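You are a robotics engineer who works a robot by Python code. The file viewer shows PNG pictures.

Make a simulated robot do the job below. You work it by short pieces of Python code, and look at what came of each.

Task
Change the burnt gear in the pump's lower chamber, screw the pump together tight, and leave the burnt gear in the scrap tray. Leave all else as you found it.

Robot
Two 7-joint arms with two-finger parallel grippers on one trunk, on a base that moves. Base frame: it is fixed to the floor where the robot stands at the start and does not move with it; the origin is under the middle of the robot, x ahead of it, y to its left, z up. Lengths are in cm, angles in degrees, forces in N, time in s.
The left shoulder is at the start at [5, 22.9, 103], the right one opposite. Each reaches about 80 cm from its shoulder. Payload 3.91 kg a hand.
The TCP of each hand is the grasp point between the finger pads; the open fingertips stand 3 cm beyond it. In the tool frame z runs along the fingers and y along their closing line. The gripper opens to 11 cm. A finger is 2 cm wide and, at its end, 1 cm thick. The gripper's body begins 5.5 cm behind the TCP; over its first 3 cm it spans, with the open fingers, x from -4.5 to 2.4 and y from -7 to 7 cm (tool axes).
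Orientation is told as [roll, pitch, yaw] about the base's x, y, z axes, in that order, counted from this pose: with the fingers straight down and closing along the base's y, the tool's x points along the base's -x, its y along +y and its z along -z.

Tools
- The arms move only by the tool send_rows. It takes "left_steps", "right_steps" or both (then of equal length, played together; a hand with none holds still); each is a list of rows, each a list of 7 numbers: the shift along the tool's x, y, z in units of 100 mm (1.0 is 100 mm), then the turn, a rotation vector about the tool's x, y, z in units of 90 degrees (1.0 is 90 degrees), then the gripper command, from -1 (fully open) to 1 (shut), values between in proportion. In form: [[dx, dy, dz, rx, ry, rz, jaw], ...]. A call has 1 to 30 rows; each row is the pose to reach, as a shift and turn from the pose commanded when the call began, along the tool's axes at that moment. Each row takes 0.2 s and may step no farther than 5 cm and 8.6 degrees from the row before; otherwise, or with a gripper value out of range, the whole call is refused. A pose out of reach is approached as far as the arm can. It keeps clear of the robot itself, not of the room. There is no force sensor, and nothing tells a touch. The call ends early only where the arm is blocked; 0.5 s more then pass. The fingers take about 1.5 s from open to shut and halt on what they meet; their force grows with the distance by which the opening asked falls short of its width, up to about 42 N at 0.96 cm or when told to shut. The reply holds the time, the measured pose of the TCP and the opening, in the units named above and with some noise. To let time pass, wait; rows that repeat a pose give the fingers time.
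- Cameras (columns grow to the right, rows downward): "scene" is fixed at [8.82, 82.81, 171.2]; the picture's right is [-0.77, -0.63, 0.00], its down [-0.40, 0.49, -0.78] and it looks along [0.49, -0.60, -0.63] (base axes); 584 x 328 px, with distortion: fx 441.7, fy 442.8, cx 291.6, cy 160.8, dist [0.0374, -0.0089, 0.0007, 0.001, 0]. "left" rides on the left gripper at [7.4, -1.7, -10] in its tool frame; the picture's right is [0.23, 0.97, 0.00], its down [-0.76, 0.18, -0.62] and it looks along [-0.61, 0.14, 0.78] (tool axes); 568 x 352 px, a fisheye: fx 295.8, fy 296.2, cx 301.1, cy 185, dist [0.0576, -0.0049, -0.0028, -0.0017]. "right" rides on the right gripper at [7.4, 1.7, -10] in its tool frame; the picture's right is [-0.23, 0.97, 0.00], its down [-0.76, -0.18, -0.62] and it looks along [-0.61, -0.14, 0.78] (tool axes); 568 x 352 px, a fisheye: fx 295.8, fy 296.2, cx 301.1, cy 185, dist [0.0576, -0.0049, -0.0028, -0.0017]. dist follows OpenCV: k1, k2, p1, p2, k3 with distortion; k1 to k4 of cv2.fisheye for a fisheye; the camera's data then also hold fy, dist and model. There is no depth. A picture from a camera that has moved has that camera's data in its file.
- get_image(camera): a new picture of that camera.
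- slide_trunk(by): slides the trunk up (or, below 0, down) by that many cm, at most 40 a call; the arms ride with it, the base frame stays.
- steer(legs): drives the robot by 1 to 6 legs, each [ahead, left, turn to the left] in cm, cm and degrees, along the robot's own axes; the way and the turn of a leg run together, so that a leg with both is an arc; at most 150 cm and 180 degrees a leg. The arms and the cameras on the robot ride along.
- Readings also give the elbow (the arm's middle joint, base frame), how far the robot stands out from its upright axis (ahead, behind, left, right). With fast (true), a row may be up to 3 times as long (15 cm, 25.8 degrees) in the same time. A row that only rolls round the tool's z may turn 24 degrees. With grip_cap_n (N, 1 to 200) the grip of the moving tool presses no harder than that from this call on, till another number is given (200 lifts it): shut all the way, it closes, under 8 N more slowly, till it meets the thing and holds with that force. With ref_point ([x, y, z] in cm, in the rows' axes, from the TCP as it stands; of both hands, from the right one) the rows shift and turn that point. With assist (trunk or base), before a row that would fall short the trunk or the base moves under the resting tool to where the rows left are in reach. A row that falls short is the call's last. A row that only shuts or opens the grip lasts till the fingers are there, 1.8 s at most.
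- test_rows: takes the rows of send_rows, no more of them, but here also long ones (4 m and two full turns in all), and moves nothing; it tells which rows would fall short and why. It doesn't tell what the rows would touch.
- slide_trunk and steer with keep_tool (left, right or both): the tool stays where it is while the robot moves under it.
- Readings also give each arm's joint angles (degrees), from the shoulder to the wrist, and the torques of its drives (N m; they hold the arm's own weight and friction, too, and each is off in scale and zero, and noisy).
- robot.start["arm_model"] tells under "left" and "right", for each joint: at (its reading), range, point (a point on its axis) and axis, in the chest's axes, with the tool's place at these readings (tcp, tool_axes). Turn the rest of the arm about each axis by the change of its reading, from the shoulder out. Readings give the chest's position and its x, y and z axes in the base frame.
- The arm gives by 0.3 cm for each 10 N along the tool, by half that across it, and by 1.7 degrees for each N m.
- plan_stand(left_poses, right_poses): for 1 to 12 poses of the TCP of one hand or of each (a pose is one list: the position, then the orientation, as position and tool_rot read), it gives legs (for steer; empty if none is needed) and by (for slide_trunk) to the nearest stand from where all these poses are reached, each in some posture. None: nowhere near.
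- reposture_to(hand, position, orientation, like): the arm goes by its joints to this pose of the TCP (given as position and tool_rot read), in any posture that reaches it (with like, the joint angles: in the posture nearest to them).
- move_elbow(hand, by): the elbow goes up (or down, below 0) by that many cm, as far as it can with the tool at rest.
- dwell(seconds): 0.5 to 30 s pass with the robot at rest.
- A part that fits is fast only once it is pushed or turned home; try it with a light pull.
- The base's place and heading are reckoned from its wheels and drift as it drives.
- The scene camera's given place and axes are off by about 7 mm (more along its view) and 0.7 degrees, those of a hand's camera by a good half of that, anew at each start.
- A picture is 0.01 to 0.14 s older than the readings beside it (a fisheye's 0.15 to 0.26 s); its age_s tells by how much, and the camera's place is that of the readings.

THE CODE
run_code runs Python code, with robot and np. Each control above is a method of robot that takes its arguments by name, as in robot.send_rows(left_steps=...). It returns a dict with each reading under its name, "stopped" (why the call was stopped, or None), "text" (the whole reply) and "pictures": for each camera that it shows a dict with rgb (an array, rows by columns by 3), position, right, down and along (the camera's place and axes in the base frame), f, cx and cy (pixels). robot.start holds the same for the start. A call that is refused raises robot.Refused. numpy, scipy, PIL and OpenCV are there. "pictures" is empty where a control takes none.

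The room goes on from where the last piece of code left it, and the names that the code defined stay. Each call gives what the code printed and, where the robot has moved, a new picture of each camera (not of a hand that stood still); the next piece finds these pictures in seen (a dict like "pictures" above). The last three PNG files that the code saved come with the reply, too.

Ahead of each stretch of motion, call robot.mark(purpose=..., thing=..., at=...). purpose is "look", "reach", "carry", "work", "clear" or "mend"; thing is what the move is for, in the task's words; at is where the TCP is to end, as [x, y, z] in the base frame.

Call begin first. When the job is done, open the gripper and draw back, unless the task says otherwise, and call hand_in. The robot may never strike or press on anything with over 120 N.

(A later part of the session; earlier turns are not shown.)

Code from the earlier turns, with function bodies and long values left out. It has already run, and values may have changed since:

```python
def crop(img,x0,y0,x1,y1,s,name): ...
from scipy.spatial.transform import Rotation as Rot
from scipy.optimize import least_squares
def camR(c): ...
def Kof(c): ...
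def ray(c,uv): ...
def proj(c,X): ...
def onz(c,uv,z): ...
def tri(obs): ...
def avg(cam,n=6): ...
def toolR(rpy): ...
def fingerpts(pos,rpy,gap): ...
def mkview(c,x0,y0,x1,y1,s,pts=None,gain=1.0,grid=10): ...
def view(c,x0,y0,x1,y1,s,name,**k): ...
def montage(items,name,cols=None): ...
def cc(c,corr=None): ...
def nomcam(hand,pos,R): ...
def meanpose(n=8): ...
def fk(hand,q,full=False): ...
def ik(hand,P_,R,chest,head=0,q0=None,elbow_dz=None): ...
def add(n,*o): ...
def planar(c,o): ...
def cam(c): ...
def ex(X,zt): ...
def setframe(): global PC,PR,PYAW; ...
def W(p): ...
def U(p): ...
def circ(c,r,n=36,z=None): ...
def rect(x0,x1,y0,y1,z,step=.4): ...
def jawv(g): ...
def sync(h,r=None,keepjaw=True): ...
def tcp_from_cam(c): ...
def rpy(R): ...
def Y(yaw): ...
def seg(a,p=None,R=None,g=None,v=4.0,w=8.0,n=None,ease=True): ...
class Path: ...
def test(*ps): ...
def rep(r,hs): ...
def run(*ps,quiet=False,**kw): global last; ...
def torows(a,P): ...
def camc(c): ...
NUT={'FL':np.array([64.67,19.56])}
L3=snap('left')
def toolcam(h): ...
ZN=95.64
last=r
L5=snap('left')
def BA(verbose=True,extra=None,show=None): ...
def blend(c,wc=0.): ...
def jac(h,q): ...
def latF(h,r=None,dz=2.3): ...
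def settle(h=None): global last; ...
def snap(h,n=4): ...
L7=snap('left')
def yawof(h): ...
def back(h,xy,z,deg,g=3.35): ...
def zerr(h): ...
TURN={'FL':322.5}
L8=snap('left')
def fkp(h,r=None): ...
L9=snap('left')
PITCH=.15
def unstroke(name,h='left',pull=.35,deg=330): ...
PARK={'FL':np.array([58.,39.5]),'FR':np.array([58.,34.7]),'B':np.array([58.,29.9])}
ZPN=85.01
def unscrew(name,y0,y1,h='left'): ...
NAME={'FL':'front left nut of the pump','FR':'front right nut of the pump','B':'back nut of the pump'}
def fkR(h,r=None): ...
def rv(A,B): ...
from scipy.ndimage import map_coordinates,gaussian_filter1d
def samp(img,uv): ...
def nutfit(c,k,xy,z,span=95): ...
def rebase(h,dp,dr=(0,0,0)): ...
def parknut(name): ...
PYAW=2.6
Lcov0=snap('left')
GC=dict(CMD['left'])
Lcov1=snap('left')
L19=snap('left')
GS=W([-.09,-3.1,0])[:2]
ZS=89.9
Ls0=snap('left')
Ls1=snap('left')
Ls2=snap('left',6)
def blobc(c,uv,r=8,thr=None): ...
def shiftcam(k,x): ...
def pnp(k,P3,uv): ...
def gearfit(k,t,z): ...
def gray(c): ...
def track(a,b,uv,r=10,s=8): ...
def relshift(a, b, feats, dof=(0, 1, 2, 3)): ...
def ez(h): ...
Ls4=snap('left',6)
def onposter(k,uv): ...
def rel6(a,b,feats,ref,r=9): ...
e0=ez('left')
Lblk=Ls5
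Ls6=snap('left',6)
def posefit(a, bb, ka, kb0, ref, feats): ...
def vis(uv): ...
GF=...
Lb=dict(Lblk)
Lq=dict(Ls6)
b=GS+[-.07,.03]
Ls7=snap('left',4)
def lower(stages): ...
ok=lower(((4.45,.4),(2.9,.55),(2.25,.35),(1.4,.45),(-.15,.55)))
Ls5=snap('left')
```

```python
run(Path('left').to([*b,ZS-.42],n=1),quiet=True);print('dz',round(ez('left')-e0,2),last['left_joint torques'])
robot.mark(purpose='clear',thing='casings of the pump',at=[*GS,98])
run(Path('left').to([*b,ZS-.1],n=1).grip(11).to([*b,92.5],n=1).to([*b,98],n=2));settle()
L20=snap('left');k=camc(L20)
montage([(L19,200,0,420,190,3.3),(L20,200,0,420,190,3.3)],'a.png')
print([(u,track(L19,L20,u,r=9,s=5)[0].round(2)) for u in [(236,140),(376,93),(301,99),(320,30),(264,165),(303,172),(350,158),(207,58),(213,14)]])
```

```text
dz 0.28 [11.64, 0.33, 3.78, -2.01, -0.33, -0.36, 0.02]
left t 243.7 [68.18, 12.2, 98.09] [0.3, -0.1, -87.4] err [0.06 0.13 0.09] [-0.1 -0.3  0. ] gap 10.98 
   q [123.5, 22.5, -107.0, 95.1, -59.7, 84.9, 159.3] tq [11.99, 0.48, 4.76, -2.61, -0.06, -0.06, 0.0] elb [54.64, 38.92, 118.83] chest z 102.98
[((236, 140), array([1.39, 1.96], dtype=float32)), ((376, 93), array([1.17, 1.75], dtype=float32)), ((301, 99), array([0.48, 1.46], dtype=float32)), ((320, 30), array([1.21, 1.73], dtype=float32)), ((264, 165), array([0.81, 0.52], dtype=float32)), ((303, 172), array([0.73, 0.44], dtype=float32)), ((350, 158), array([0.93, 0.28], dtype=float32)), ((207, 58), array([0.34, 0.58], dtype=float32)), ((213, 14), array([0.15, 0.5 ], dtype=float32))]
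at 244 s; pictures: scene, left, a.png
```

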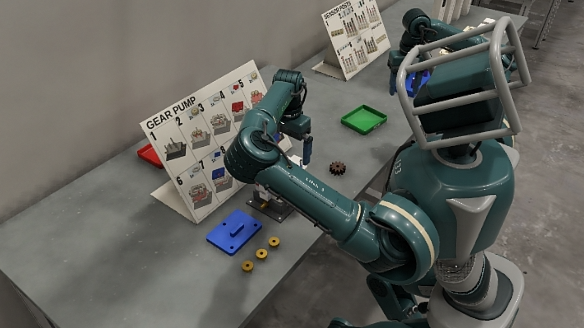

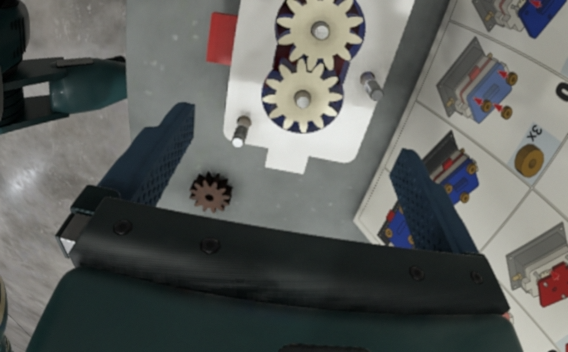

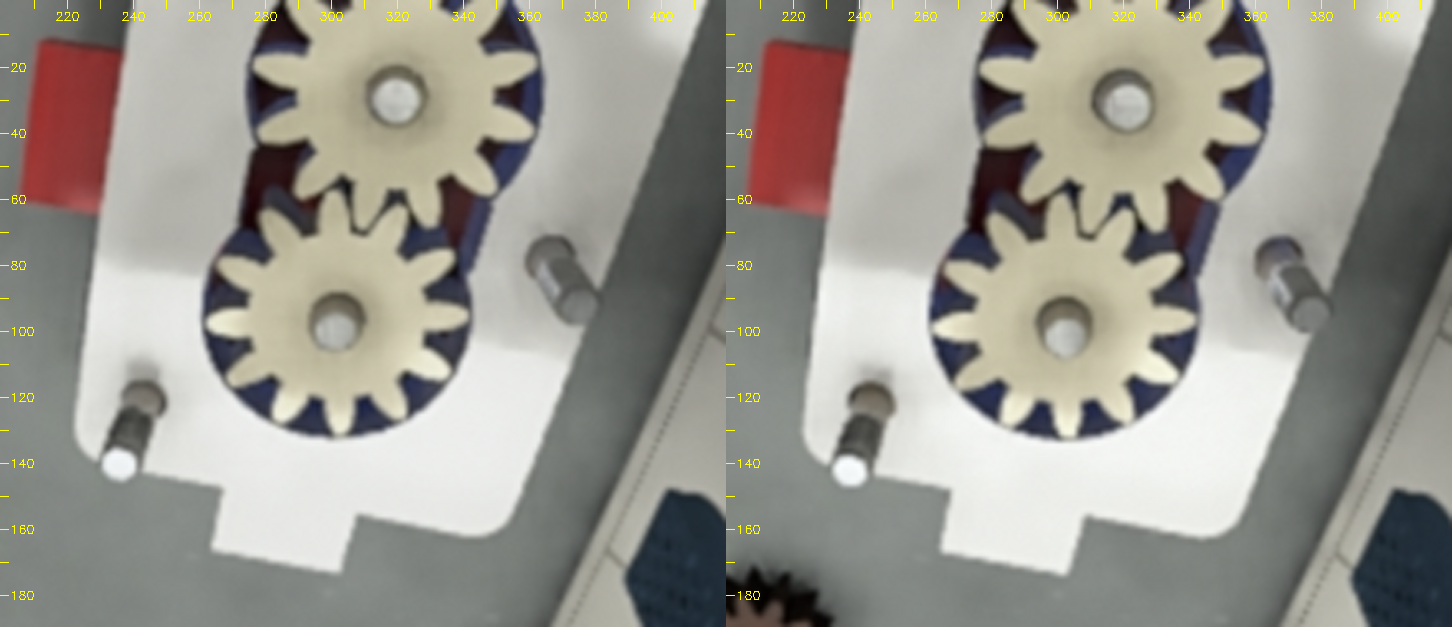

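```python
robot.mark(purpose='reach',thing='cover of the pump',at=[*PARK['cover'],86.2])
p=Path('left').curve([[68,28.5,98],[*PARK['cover'],93],[*PARK['cover'],89.0]],g=2.6,r=3,v=3.5)
run(p);settle()
L21=snap('left');k=camc(L21)
def holefit(c,uv,r=13,thr=None):
    I=c['rgb'].astype(float)[...,2];u,v=int(uv[0]),int(uv[1]);a=I[v-r:v+r+1,u-r:u+r+1];bg=np.median(np.r_[a[0],a[-1],a[:,0],a[:,-1]]);lo=np.percentile(a,8)
    w=np.clip((bg-a)/(bg-lo),0,1);w[w<.25]=0;w=np.clip(w*1.5-.25,0,1);yy,xx=np.mgrid[:2*r+1,:2*r+1];return np.array([(w*xx).sum()/w.sum()+u-r,(w*yy).sum()/w.sum()+v-r])
H0=np.array([[65.,37.79,82.98],[71.96,33.6,82.98],[65.47,28.7,82.98]])
uvs=[holefit(L21,u) for u in proj(k,H0)];print(uvs,onz(k,uvs,82.98).round(2))
view(L21,200,0,450,240,4.5,'a.png',gain=1.2,pts=np.array(uvs))
```

```text
left t 246.8 [67.55, 33.46, 89.16] [-0.1, -0.2, -87.6] err [0.05 0.16 0.16] [-0.2  0.1 -0.2] gap 2.64 
   q [120.3, 57.6, -118.5, 109.9, -75.8, 82.6, 139.8] tq [10.7, -2.42, 5.34, -1.43, 0.04, 0.14, -0.02] elb [45.94, 53.92, 111.32] chest z 103.12
[array([276.25793043,  31.4363485 ]), array([369.04026666, 129.57031459]), array([247.77036562, 175.04425914])] [[65.01 37.84 82.98]
 [71.97 33.64 82.98]
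 [65.26 28.08 82.98]]
at 247 s; pictures: scene, left, a.png
```

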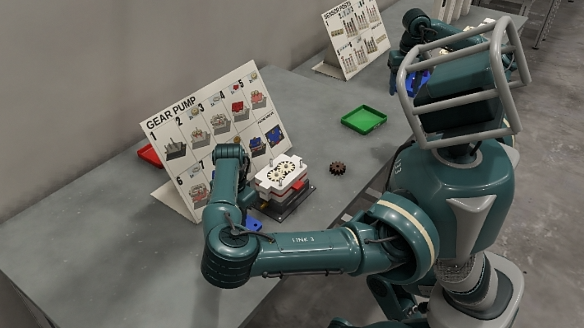

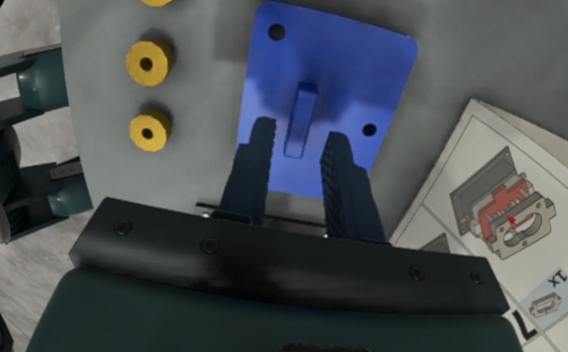

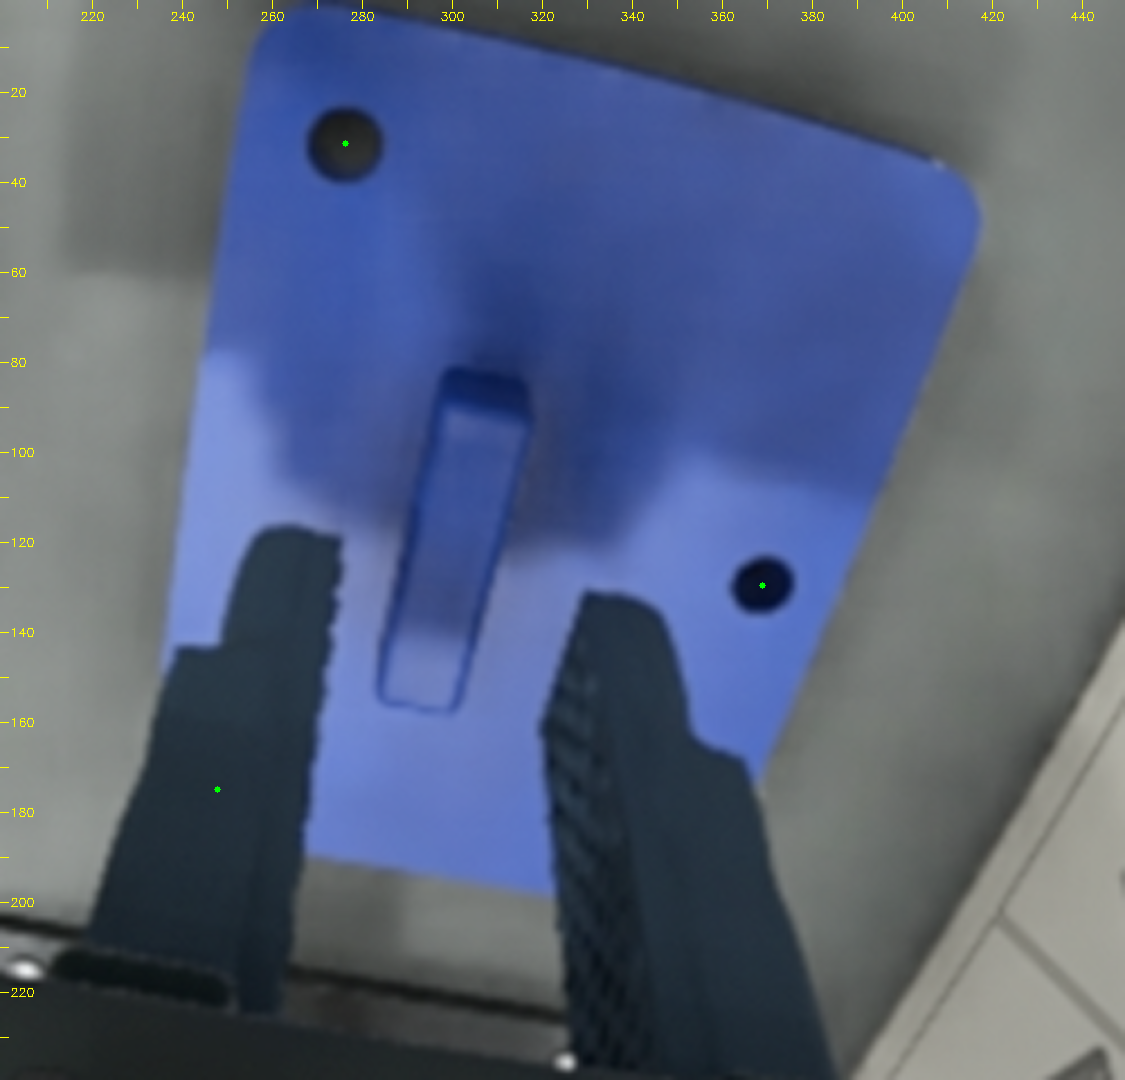

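```python
cp=np.array([67.52,33.38])
run(Path('left').to([*cp,86.2],R=Y(272.9),v=1.),quiet=True);print(ez('left'))
run(Path('left').grip(0),grip_cap_n=35)
robot.mark(purpose='carry',thing='cover of the pump',at=[*GC['p']])
run(Path('left').by([0,0,.6],n=1).by([0,0,1.4],n=1));settle()
L22=snap('left')
for c in (Lcov1,L22): print([holefit(c,u,r=15).round(1) for u in [(272,45),(377,157)]])
print([(u,track(Lcov1,L22,u,r=9,s=8)) for u in [(308,108),(295,188),(425,55),(228,205)]])
montage([(Lcov1,200,0,450,240,3,dict(gain=1.2)),(L22,200,0,450,240,3,dict(gain=1.2))],'a.png')
```

```text
0.14427745974889916
left t 249.1 [67.67, 33.41, 86.38] [-0.1, -0.3, -87.1] err [0.15 0.03 0.18] [-0.3  0.1 -0. ] gap 1.13 
   q [117.1, 57.7, -119.6, 110.3, -78.6, 79.4, 140.9] tq [10.48, -2.73, 5.05, -1.26, -0.02, 0.07, -0.02] elb [46.5, 54.18, 109.96] chest z 103.12
left t 249.9 [67.65, 33.58, 88.33] [-0.2, -0.3, -87.1] err [0.13 0.2  0.13] [-0.3  0.2 -0. ] gap 1.12 
   q [119.0, 57.8, -118.2, 109.8, -76.7, 82.1, 140.3] tq [11.0, -3.1, 5.94, -1.85, 0.03, 0.06, -0.07] elb [46.05, 54.2, 110.93] chest z 103.12
[array([270.6,  47.8]), array([378. , 154.7])]
[array([272.5,  41.6]), array([378.3, 154.7])]
[((308, 108), (array([ 0.67593384, -4.702408  ], dtype=float32), 0.959824800491333)), ((295, 188), (array([ 0.06991577, -3.9728088 ], dtype=float32), 0.9531551599502563)), ((425, 55), (array([-2.66506958,  8.        ]), 0.32700827717781067)), ((228, 205), (array([ 0.50604248, -8.        ]), 0.6117595434188843))]
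at 250 s; pictures: scene, left, a.png
```

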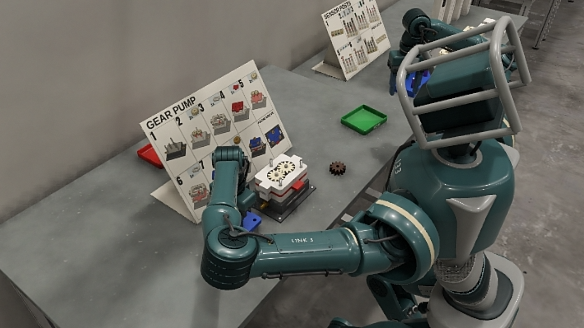

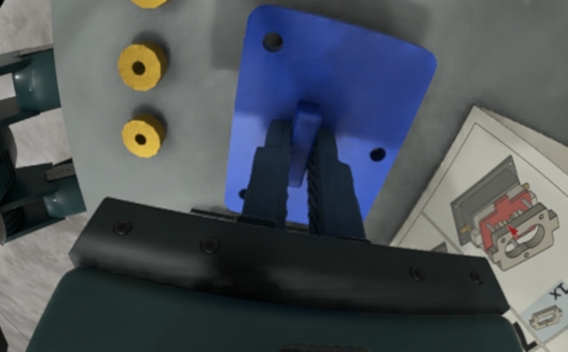

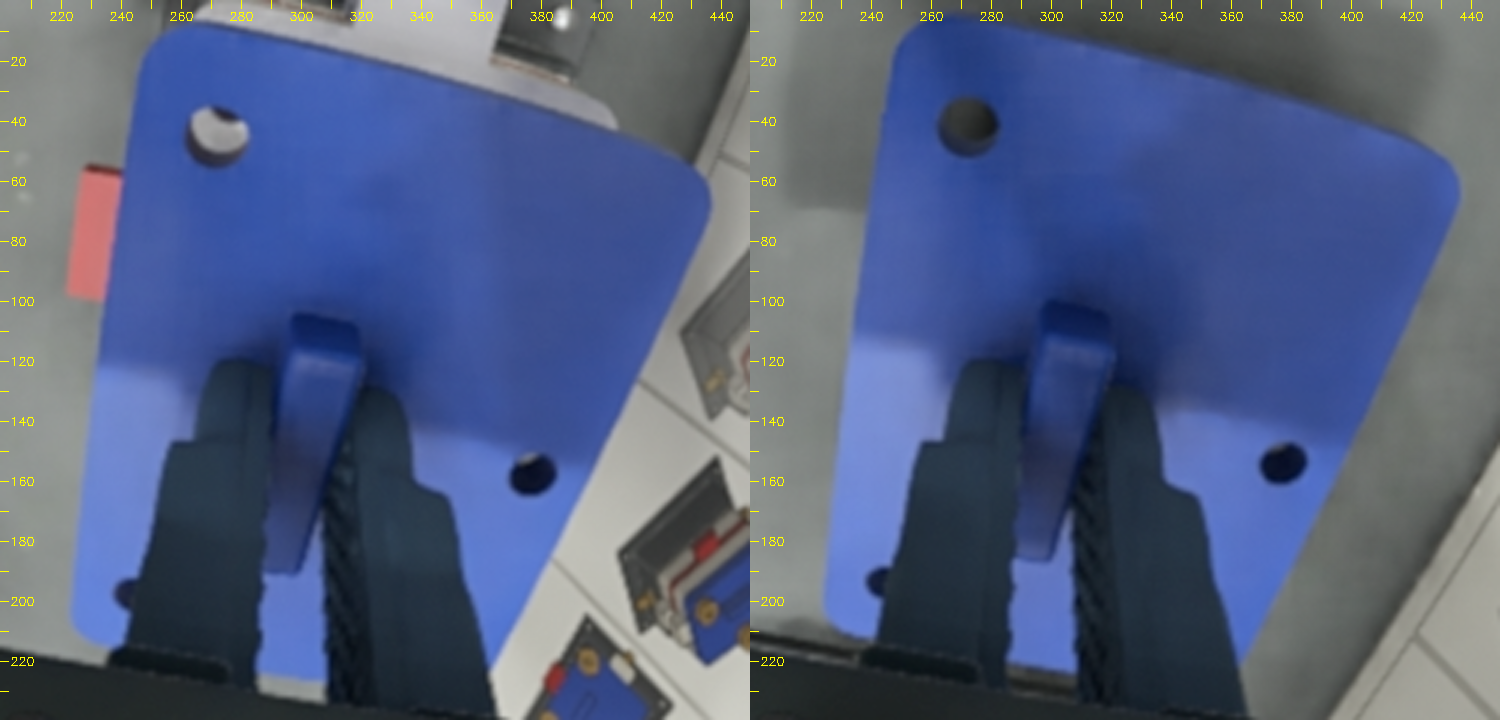

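```python
from scipy.ndimage import gaussian_filter,binary_dilation
kt=toolcam('left')
def holeedge(c,uv,z):
    I=c['rgb'].astype(float);X0=onz(kt,uv,z);A=np.radians(np.arange(0,360,6));rr=np.arange(.25,.65,.005);x=X0[:2].copy()
    for it in range(3):
        X=np.stack([x[0]+np.outer(np.cos(A),rr),x[1]+np.outer(np.sin(A),rr),np.full((len(A),len(rr)),z)],-1)
        v=samp(I[...,2]-I[...,0],proj(kt,X.reshape(-1,3)).reshape(len(A),len(rr),2));g=gaussian_filter1d(v,5,axis=1,order=1);R_=rr[g.argmax(1)]
        E=np.c_[x[0]+R_*np.cos(A),x[1]+R_*np.sin(A)]
        s=least_squares(lambda p:np.hypot(*(E-p[:2]).T)-p[2],[*x,.43],loss='cauchy',f_scale=.01);x=s.x[:2]
    return np.r_[s.x,np.std(s.fun)]
HO={}
for n,c,us in (('old',Lcov1,[(271.7,45),(377.2,157.7)]),('new',L22,[(272.5,41.7),(377.7,153.8)])):
    for z in (3.1,3.25,3.4):
        h=[holeedge(c,u,z) for u in us];HO[n,z]=h;d=h[1][:2]-h[0][:2];print(n,z,np.round(h,3).tolist(),'dist',np.hypot(*d).round(3),np.degrees(np.arctan2(d[1],d[0])).round(2))
# studs in the tool frame at the old grip pose
kc=camc(Lcov0)
for n,u in (('FL',(268.5,50.7)),('B',(381.5,171))): print(n,onz(kt,u,95.5-93.68).round(3), (GC['R'].T@(np.r_[NUT[n],93.68]-GC['p'])).round(3))
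view(Lcov0,245,20,400,190,7,'a.png',gain=1.2)
```

```text
old 3.1 [[4.494, -2.268, 0.465, 0.008], [-0.066, 4.457, 0.446, 0.011]] dist 8.126 124.14
old 3.25 [[4.461, -2.275, 0.47, 0.008], [-0.151, 4.526, 0.451, 0.011]] dist 8.217 124.14
old 3.4 [[4.429, -2.281, 0.476, 0.009], [-0.235, 4.595, 0.455, 0.012]] dist 8.309 124.15
new 3.1 [[4.657, -2.272, 0.453, 0.005], [0.173, 4.371, 0.436, 0.007]] dist 8.015 124.02
new 3.25 [[4.626, -2.278, 0.458, 0.005], [0.092, 4.439, 0.44, 0.007]] dist 8.105 124.02
new 3.4 [[4.594, -2.285, 0.463, 0.005], [0.01, 4.507, 0.445, 0.007]] dist 8.194 124.02
FL [ 4.541 -2.293  1.82 ] [ 4.619 -2.274  1.82 ]
B [-0.043  4.401  1.82 ] [-0.023  4.502  1.82 ]
at 250 s; pictures: a.png
```

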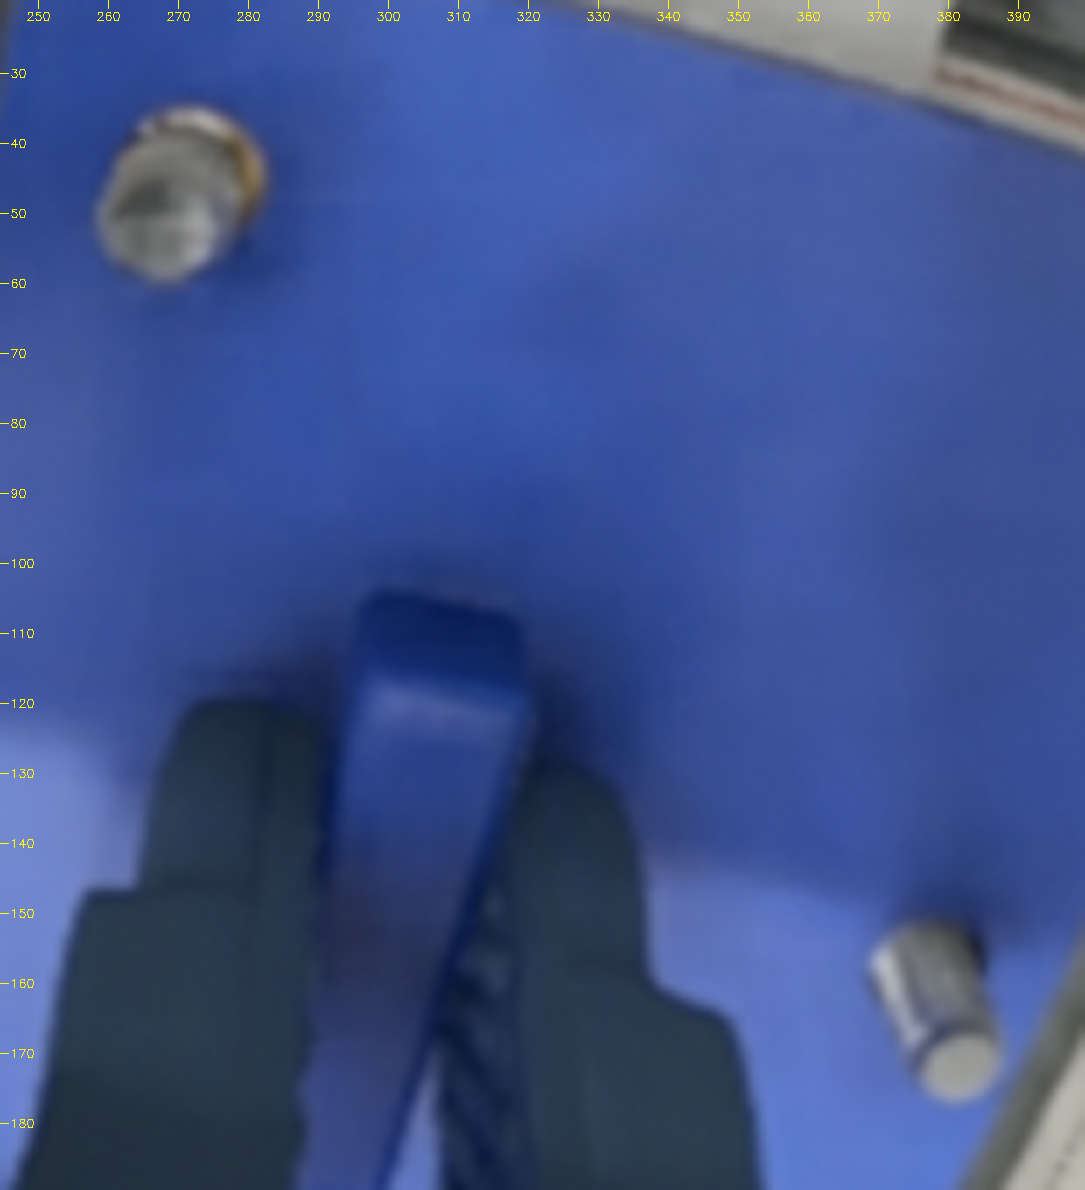

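```python
cb=np.array([67.00,14.92]);ZCS=95.69
p=Path('left').curve([[67.5,33.4,100],[*cb,100],[*cb,99.5]],R=Y(270+PYAW),v=3,r=3)
run(p);assert last['left_finger_gap']>.8
settle();L23=snap('left',6)
print([(u,track(L22,L23,u,r=9,s=5)[0].round(2)) for u in [(308,104),(295,184)]],holeedge(L23,(272.5,41.7),3.44),holeedge(L23,(377.7,153.8),3.44))
vis_stack=vis
def vis(uv):
    u,v=uv[:,0],uv[:,1]
    right=(u>np.interp(v,[0,40,70,150,220,260,300],[420,440,445,408,375,490,515]))&(u<565)&(v>2)&(v<300)
    left=(u<218)&(u>150)&(v<195)&(v>2)
    return right|left
GFC=[((u,v),'p') for u in range(400,560,10) for v in range(15,295,10)]+[((u,v),81.75) for u in range(160,210,6) for v in range(15,185,6)]
for c in (Lcov0,L23): print((c['cmd']['p']-GC['p']).round(2),end=' ');posefit(Lcov1,c,camc(Lcov1),camc(c),c['cmd']['p']+[1,0,-4.4],GFC)
montage([(Lcov1,150,0,500,240,2.1,dict(gain=1.2)),(L23,150,0,500,240,2.1,dict(gain=1.2))],'a.png')
```

```text
left t 253.4 [67.1, 14.93, 99.52] [0.0, 0.0, -87.7] err [0.1  0.01 0.02] [ 0.   0.  -0.3] gap 1.12 
   q [126.8, 27.5, -108.0, 99.1, -58.0, 86.1, 157.8] tq [11.93, 0.64, 5.18, -2.97, -0.02, -0.05, -0.05] elb [52.91, 41.5, 119.8] chest z 103.08
[((308, 104), array([0.87, 0.42], dtype=float32)), ((295, 184), array([-0.07,  0.17], dtype=float32))] [ 4.59369167 -2.28151339  0.46577084  0.00702664] [-0.00707946  4.52409882  0.45268977  0.00952494]
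[0. 0. 0.] n 304 shift [ 0.067  0.042 -0.056  0.092  0.232  0.074] sd [0.005 0.003 0.003 0.022 0.019 0.011] rms 0.41
[-0.03 -0.17  4.  ] n 411 shift [-0.011 -0.066 -0.081 -0.056  0.024  0.054] sd [0.005 0.003 0.002 0.017 0.015 0.008] rms 0.37
at 254 s; pictures: scene, left, a.png
```

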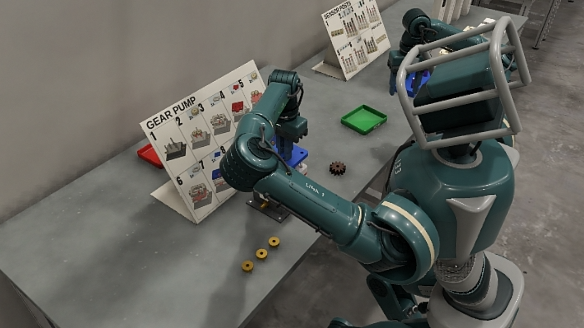

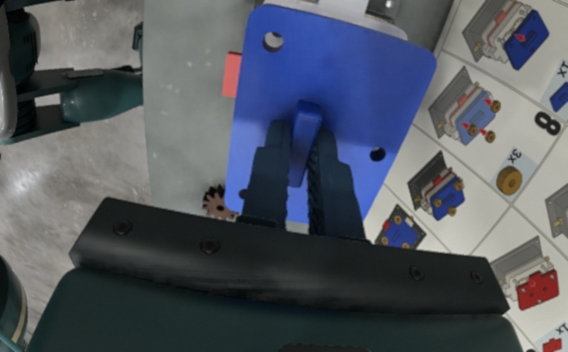

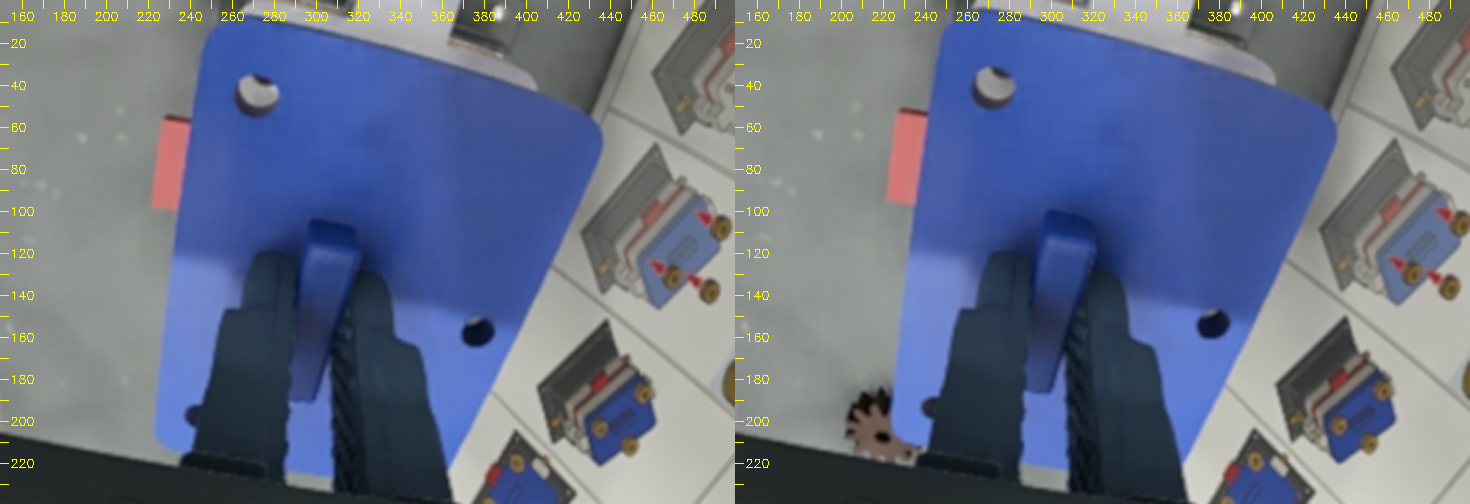

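```python
robot.mark(purpose='work',thing='cover of the pump onto its studs',at=[*cb,ZCS])
cb=cb+[.055,.085];e0=ez('left')+.05;print(e0)
for z,v in ((ZCS+2.25,.55),(ZCS+.2,.7),(ZCS-.3,.5)):
    run(Path('left').to([*cb,z],v=v),quiet=True);e=ez('left')-e0
    print(round(z,2),'dz',round(e,2),'F',latF('left').round(1),last['left_joint torques'],last['left_finger_gap'])
    if e>.25: break
settle();L24=snap('left');montage([(Lcov0,200,0,450,240,3,dict(gain=1.2)),(L24,200,0,450,240,3,dict(gain=1.2))],'a.png')
```

```text
0.05860264786101084
97.94 dz 0.15 F [ 0.5 -0.5] [12.65, -0.57, 5.32, -3.62, 0.06, 0.15, -0.06] 1.12
95.89 dz 0.18 F [-0.1 -0.2] [12.21, 0.23, 4.99, -2.7, -0.04, 0.02, 0.0] 1.12
95.39 dz 0.4 F [ 0.6 -0.7] [10.24, -0.8, 3.78, -2.59, 0.06, 0.19, -0.01] 1.12
at 257 s; pictures: scene, left, a.png
```

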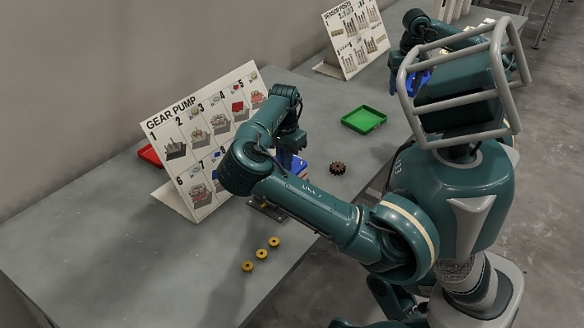

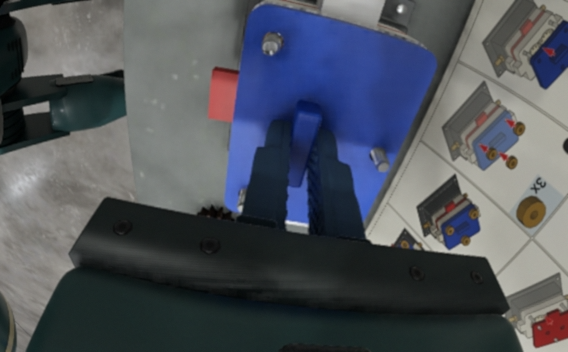

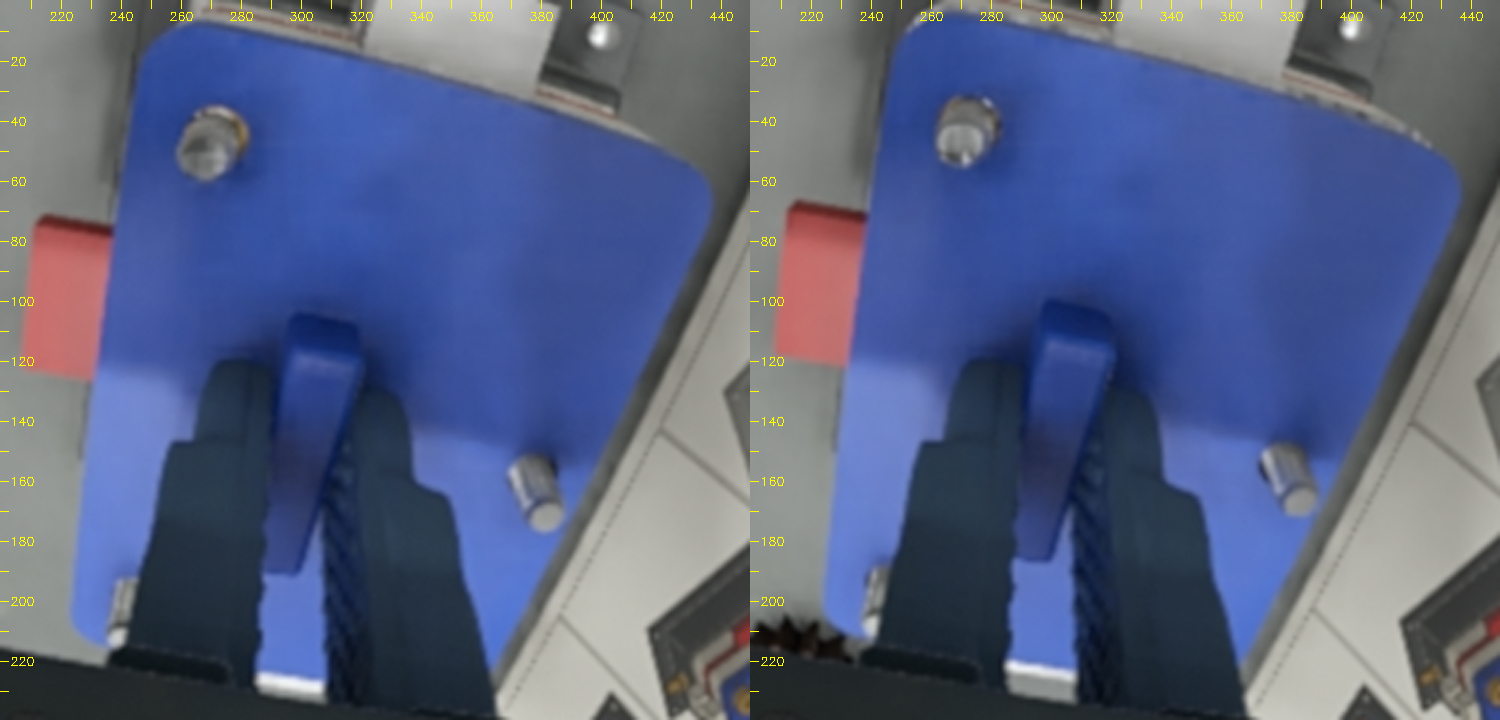

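```python
robot.mark(purpose='clear',thing='cover of the pump',at=[*cb,98.3])
run(Path('left').to([*cb,ZCS-.05],n=1).grip(3.0).to([*cb,98.3],n=1),quiet=True)
robot.mark(purpose='reach',thing=NAME['B'],at=[*PARK['B'],ZPN])
p=Path('left').curve([[64,20,99],[59,29,98],[*PARK['B'],92],[*PARK['B'],87.2]],R=Y(270),g=3.7,r=2.5)
run(p);settle()
def nuthole(c,k,xy,z):
    # centre of the nut's hole, by its dark disc
    I=c['rgb'].astype(float)[...,0];A=np.radians(np.arange(0,360,6));rr=np.arange(.2,.6,.005);x=np.array(xy,float)
    u=proj(k,[*x,z]).round().astype(int);a=gaussian_filter(I,3)[u[1]-9:u[1]+10,u[0]-9:u[0]+10];j,i=np.unravel_index(a.argmin(),a.shape);x=onz(k,(u[0]+i-9,u[1]+j-9),z)[:2]
    for it in range(3):
        X=np.stack([x[0]+np.outer(np.cos(A),rr),x[1]+np.outer(np.sin(A),rr),np.full((len(A),len(rr)),z)],-1)
        v=samp(I,proj(k,X.reshape(-1,3)).reshape(len(A),len(rr),2));g=gaussian_filter1d(v,5,axis=1,order=1);R_=rr[g.argmax(1)]
        E=np.c_[x[0]+R_*np.cos(A),x[1]+R_*np.sin(A)]
        s=least_squares(lambda p:np.hypot(*(E-p[:2]).T)-p[2],[*x,.39],loss='cauchy',f_scale=.01);x=s.x[:2]
    return s.x
ZNT=83.2
L25=snap('left');k=camc(L25);h=nuthole(L25,k,PARK['B'],ZNT);print(h,nutfit(L25,k,h[:2],ZNT))
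view(L25,200,0,400,200,5,'a.png',gain=1.1,pts=proj(k,circ([*h[:2],ZNT],1.4)))
```

```text
left t 261.3 [58.13, 29.88, 87.51] [0.0, 0.0, -90.2] err [ 0.13 -0.02  0.31] [-0.  -0.  -0.2] gap 3.75 
   q [124.3, 63.3, -121.0, 132.2, -78.8, 80.4, 153.7] tq [7.43, -3.4, 4.33, -1.4, -0.1, -0.04, 0.01] elb [42.91, 55.83, 110.82] chest z 103.09
[58.03047149 29.84390643  0.41274342] (array([58.07201335, 29.83208349]), np.float64(1.3905365480476992), np.float64(5.431710634690541), np.float64(0.016638167382865075))
at 262 s; pictures: scene, left, a.png
```

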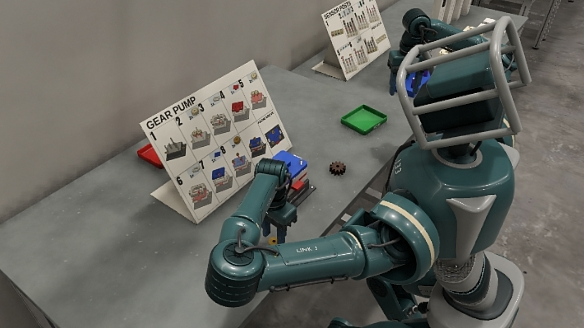

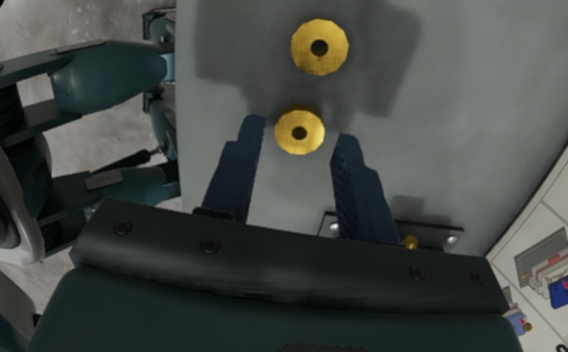

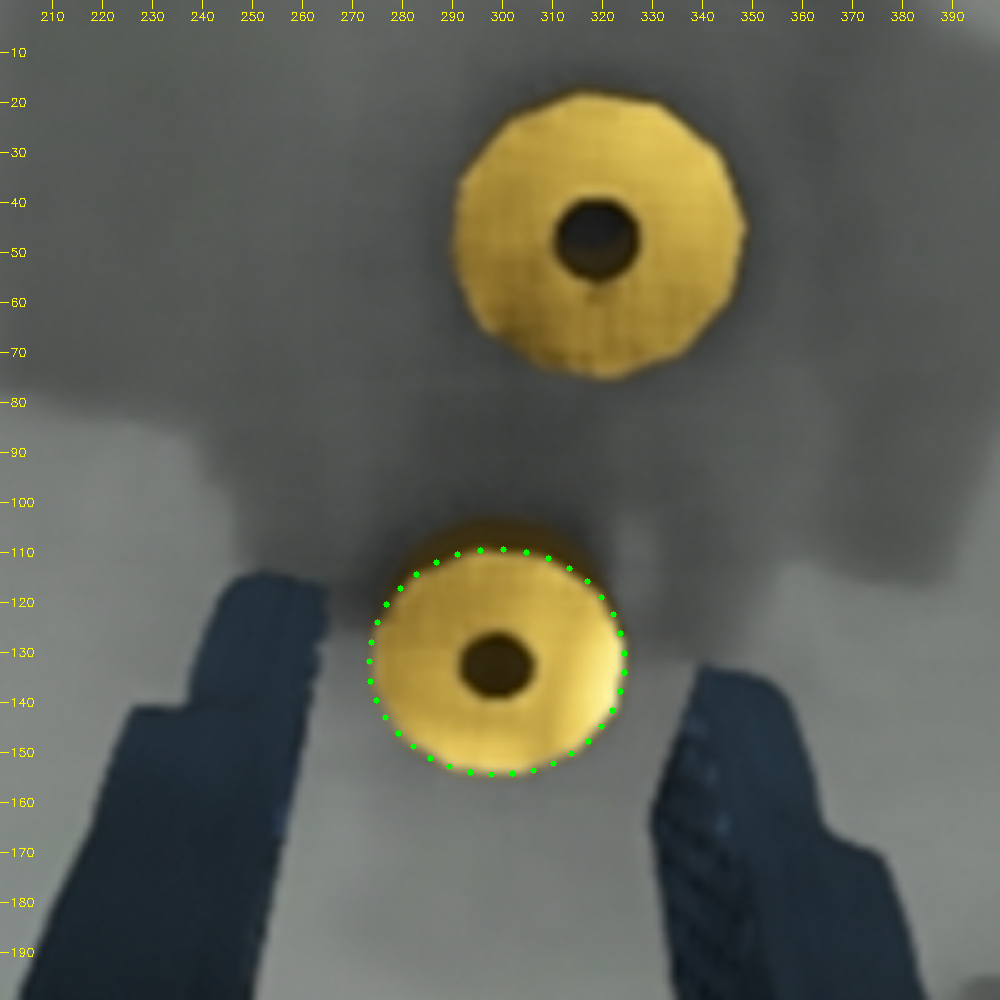

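```python
def picknut(name,xy,yaw,ytop):
    run(Path('left').to([*xy,85.0],R=Y(yaw),v=1.1),quiet=True)
    run(Path('left').grip(0),grip_cap_n=22,quiet=True)
    robot.mark(purpose='carry',thing=NAME[name],at=[*NUT[name],96.2])
    run(Path('left').by([0,0,.7],n=1).by([0,0,1.5],n=1),quiet=True);print('gap',last['left_finger_gap']);assert last['left_finger_gap']>2
    n=NUT[name];dyaw=(ytop-yaw)
    p=Path('left').curve([[xy[0],xy[1],93],[xy[0]+1,xy[1]-2,100.3],[*n,100.3]],R=dyaw,v=3.2,r=3,t0=.1)
    run(p);assert last['left_finger_gap']>2
    settle();return snap('left',6)
Ln=picknut('B',[58.04,29.86],273,291);k=camc(Ln)
M=np.vstack([circ([*NUT[n],93.68],.28,12) for n in NUT])
view(Ln,130,0,400,200,5.3,'a.png',gain=1.1,pts=proj(k,M))
for z in (1.75,1.85,1.95): print(nuthole(Ln,kt,(0,0),z))
```

```text
gap 2.65
left t 267.4 [71.59, 15.31, 100.65] [-0.1, -0.2, -69.1] err [0.06 0.04 0.35] [-0.2  0.  -0.1] gap 2.65 
   q [126.2, 23.9, -110.6, 87.6, -57.1, 87.7, 168.0] tq [13.56, 0.32, 4.85, -3.1, -0.04, -0.07, 0.0] elb [54.09, 39.65, 119.75] chest z 102.96
[ 0.06578513 -0.01490002  0.40985077]
[ 0.00510319 -0.0011008   0.41366871]
[-0.05662895  0.01283183  0.41632338]
at 268 s; pictures: scene, left, a.png
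```

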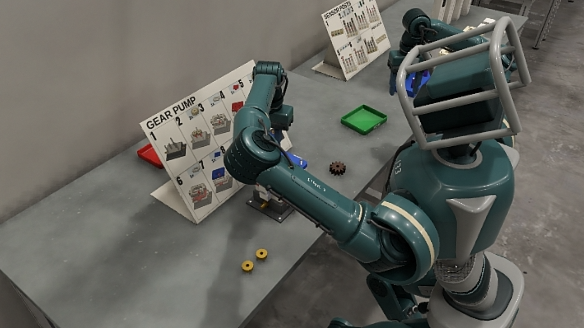

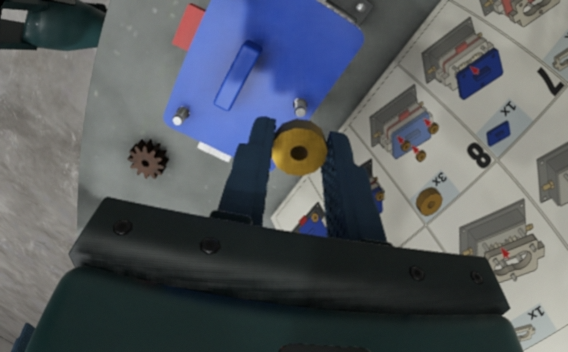

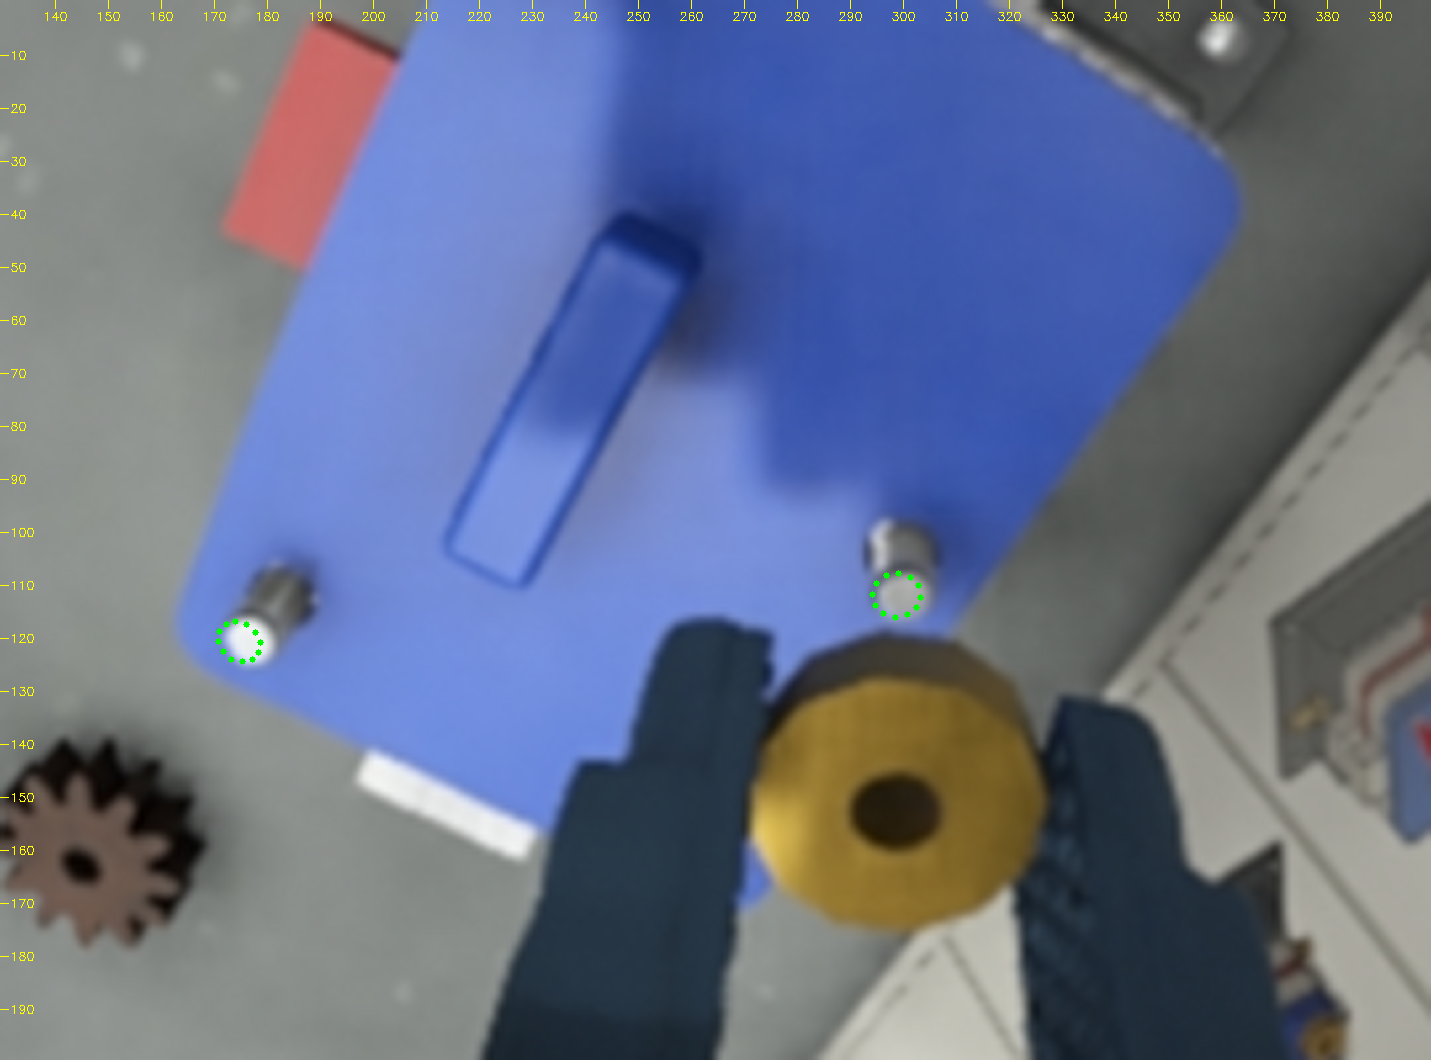

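```python
def aim(name,c,obs,zn=1.85):
    k=camc(c);P3=np.array([[*NUT[n],93.68] for n in obs]);uv=np.array(list(obs.values()))
    w=np.array([1. if n==name else .6 for n in obs])[:,None]
    s=least_squares(lambda x:np.r_[((proj(shiftcam(k,x),P3)-uv)*w).ravel()/.3,x[3]/.15,x[2]/.12],np.zeros(4));x=s.x
    st_=onz(shiftcam(k,x),obs[name],93.68)-x[:3]   # stud in my record's frame
    e=nuthole(c,kt,(0,0),zn);off=c['cmd']['R']@np.array([e[0],e[1],0])
    print('shift',x.round(3),'stud',st_.round(3),'hole',e.round(3));return st_[:2]-off[:2],x[2]
tg,dz=aim('B',Ln,{'B':(299.3,112),'FR':(176.5,120.7)});print(tg,NUT['B'])
def seat(name,tg):
    robot.mark(purpose='work',thing=NAME[name]+' onto its stud',at=[*tg,96.1])
    run(Path('left').to([*tg,97.5],v=1.4),quiet=True);e0=ez('left');t0=last['left_joint torques']
    print('e0',round(e0,2),t0)
    for z in (96.65,96.0):
        run(Path('left').to([*tg,z],v=.45),quiet=True);e=ez('left')-e0
        print(z,'dz',round(e,2),'F',latF('left').round(1),last['left_joint torques'],last['left_finger_gap'])
        if e>.25: break
    settle();return snap('left')
Lm=seat('B',tg);montage([(c,265,115,335,185,7,dict(gain=1.4)) for c in (Ln,Lm)],'a.png')
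```

```text
shift [-0.074  0.034  0.129 -0.019] stud [71.597 15.234 93.551] hole [ 0.005 -0.001  0.414]
[71.59989152 15.22941933] [71.53 15.27]
e0 0.24 [13.42, 0.46, 5.01, -3.36, 0.01, 0.03, -0.04]
96.65 dz 0.07 F [-0.4  0. ] [13.21, 0.47, 5.02, -3.18, -0.08, -0.05, -0.07] 2.62
96.0 dz 0.18 F [-0.9  0.5] [12.17, -0.26, 4.36, -2.96, -0.11, -0.18, -0.02] 2.53
at 271 s; pictures: scene, left, a.png
```

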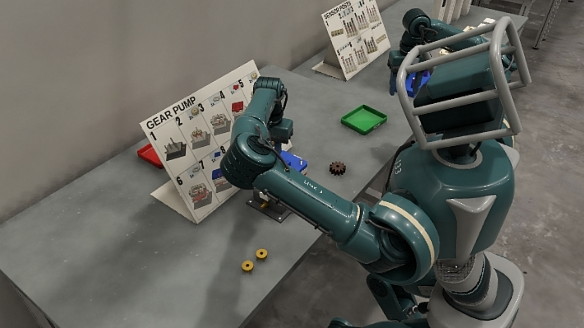

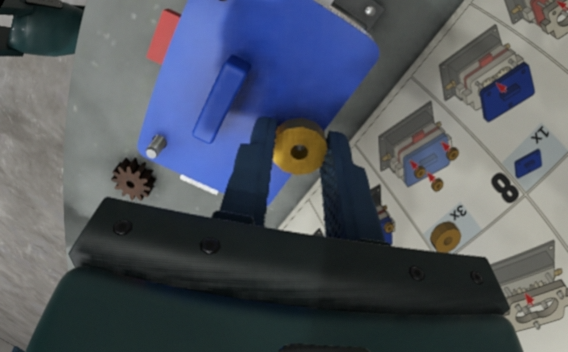

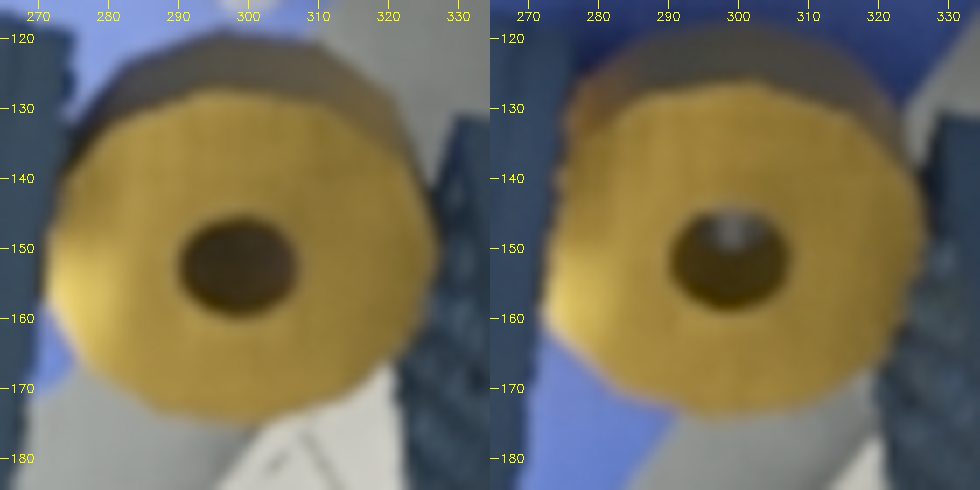

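```python
def crescent(c):
    # depth of the stud's tip under the nut's top, from the dark crescent in the hole (px)
    e=nuthole(c,kt,(0,0),1.85);u=proj(kt,[e[0],e[1],1.85]);I=c['rgb'].astype(float)
    vv=np.arange(u[1]-9,u[1]+12,.1);pr=lambda ch:np.mean([samp(I[...,ch],np.c_[np.full(len(vv),u[0]+d),vv]) for d in (-1,0,1)],0)
    gB=gaussian_filter1d(pr(2),6,order=1);gR=gaussian_filter1d(pr(0),6,order=1);m=(vv>u[1]-6)&(vv<u[1]+6.5);m2=vv>u[1]+4
    return round(vv[m2][gR[m2].argmax()]-vv[m][gB[m].argmin()],1),u.round(1)
print([crescent(c) for c in (L3,L5,L7,L8,L9,Lm)])
def cw(name,deg,zend,h='left',first=False,**kw):
    p=Path(h)
    if not first: p.grip(0)
    p.to([*p.e[0][:2],zend],R=p.e[1]@Rot.from_euler('z',6,degrees=True).as_matrix(),n=1).roll(-(deg-6))
    run(p,quiet=True,**kw);TURN[name]+=deg;c=snap(h,2)
    print(name,'turned',TURN[name],'ez',round(ez(h),2),'gap',last[h+'_finger_gap'],'F',latF(h).round(1),'q7',last[h+'_joint angles'][6],'tq',last[h+'_joint torques'],'crescent',crescent(c));return c
TURN['B']=0;NB=np.array([71.57,15.27]);ims=[Lm]
robot.mark(purpose='work',thing=NAME['B']+': screw it on',at=[*NB,ZN])
ims.append(cw('B',337,95.92,first=True,grip_cap_n=30))
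montage([(c,265,115,335,185,7,dict(gain=1.4)) for c in ims],'a.png')
```

```text
[(np.float64(3.7), array([299.2, 152.5])), (np.float64(3.7), array([298.5, 155.8])), (np.float64(4.8), array([299.1, 152.9])), (np.float64(6.2), array([298.6, 155.6])), (np.float64(7.4), array([298.6, 156.2])), (np.float64(9.1), array([298.8, 151.8]))]
B turned 337 ez 0.25 gap 2.52 F [ 0.3 -0.1] q7 -160.6 tq [12.28, -0.15, 4.97, -0.79, 0.04, 0.05, -0.1] crescent (np.float64(7.6), array([298.7, 151.8]))
at 275 s; pictures: scene, left, a.png
```

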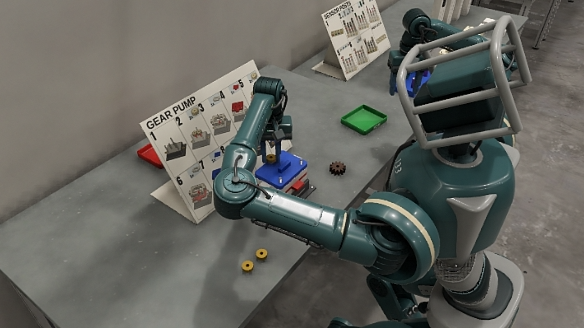

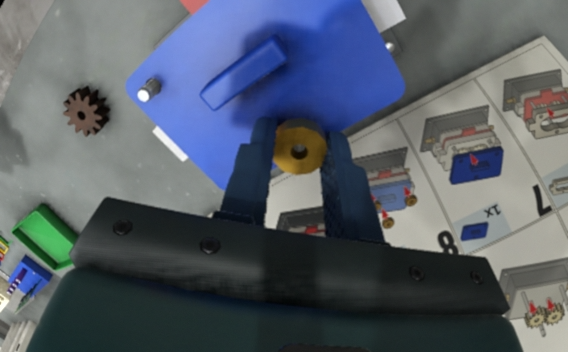

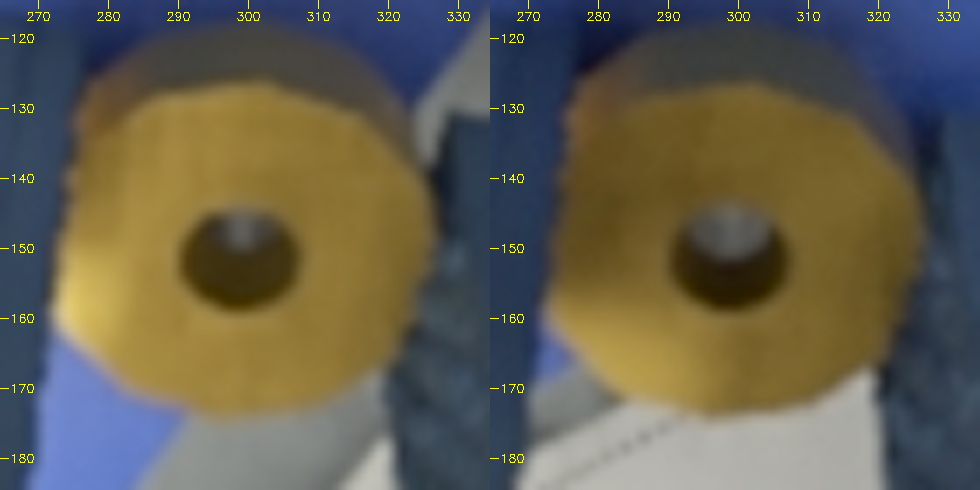

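```python
TOT=1400
def zat(name): return ZN-.07+PITCH*max(0,TOT-TURN[name])/360
def stroke(name,xy,deg,bdeg=None):
    back('left',xy,zat(name),bdeg or deg)
    return cw(name,deg,zat(name)-PITCH*deg/360*.6)
for i in range(3): ims.append(stroke('B',NB,270))
montage([(c,265,115,335,185,6,dict(gain=1.4)) for c in ims[1:]+[L3,L7]],'a.png',cols=3)
```

```text
B turned 607 ez 0.21 gap 2.53 F [-1.9  1.4] q7 -160.5 tq [13.56, -0.93, 5.89, -1.55, -0.24, -0.43, -0.06] crescent (np.float64(6.5), array([298.5, 153.4]))
B turned 877 ez 0.31 gap 2.52 F [-2.1  1.1] q7 -160.6 tq [13.58, -0.54, 6.28, -1.46, -0.3, -0.4, -0.05] crescent (np.float64(5.5), array([298.4, 153.6]))
B turned 1147 ez 0.23 gap 2.54 F [-1.9  1.6] q7 -160.3 tq [13.59, -0.58, 6.21, -1.5, -0.22, -0.47, -0.12] crescent (np.float64(4.6), array([298.4, 154.1]))
at 296 s; pictures: scene, left, a.png
```

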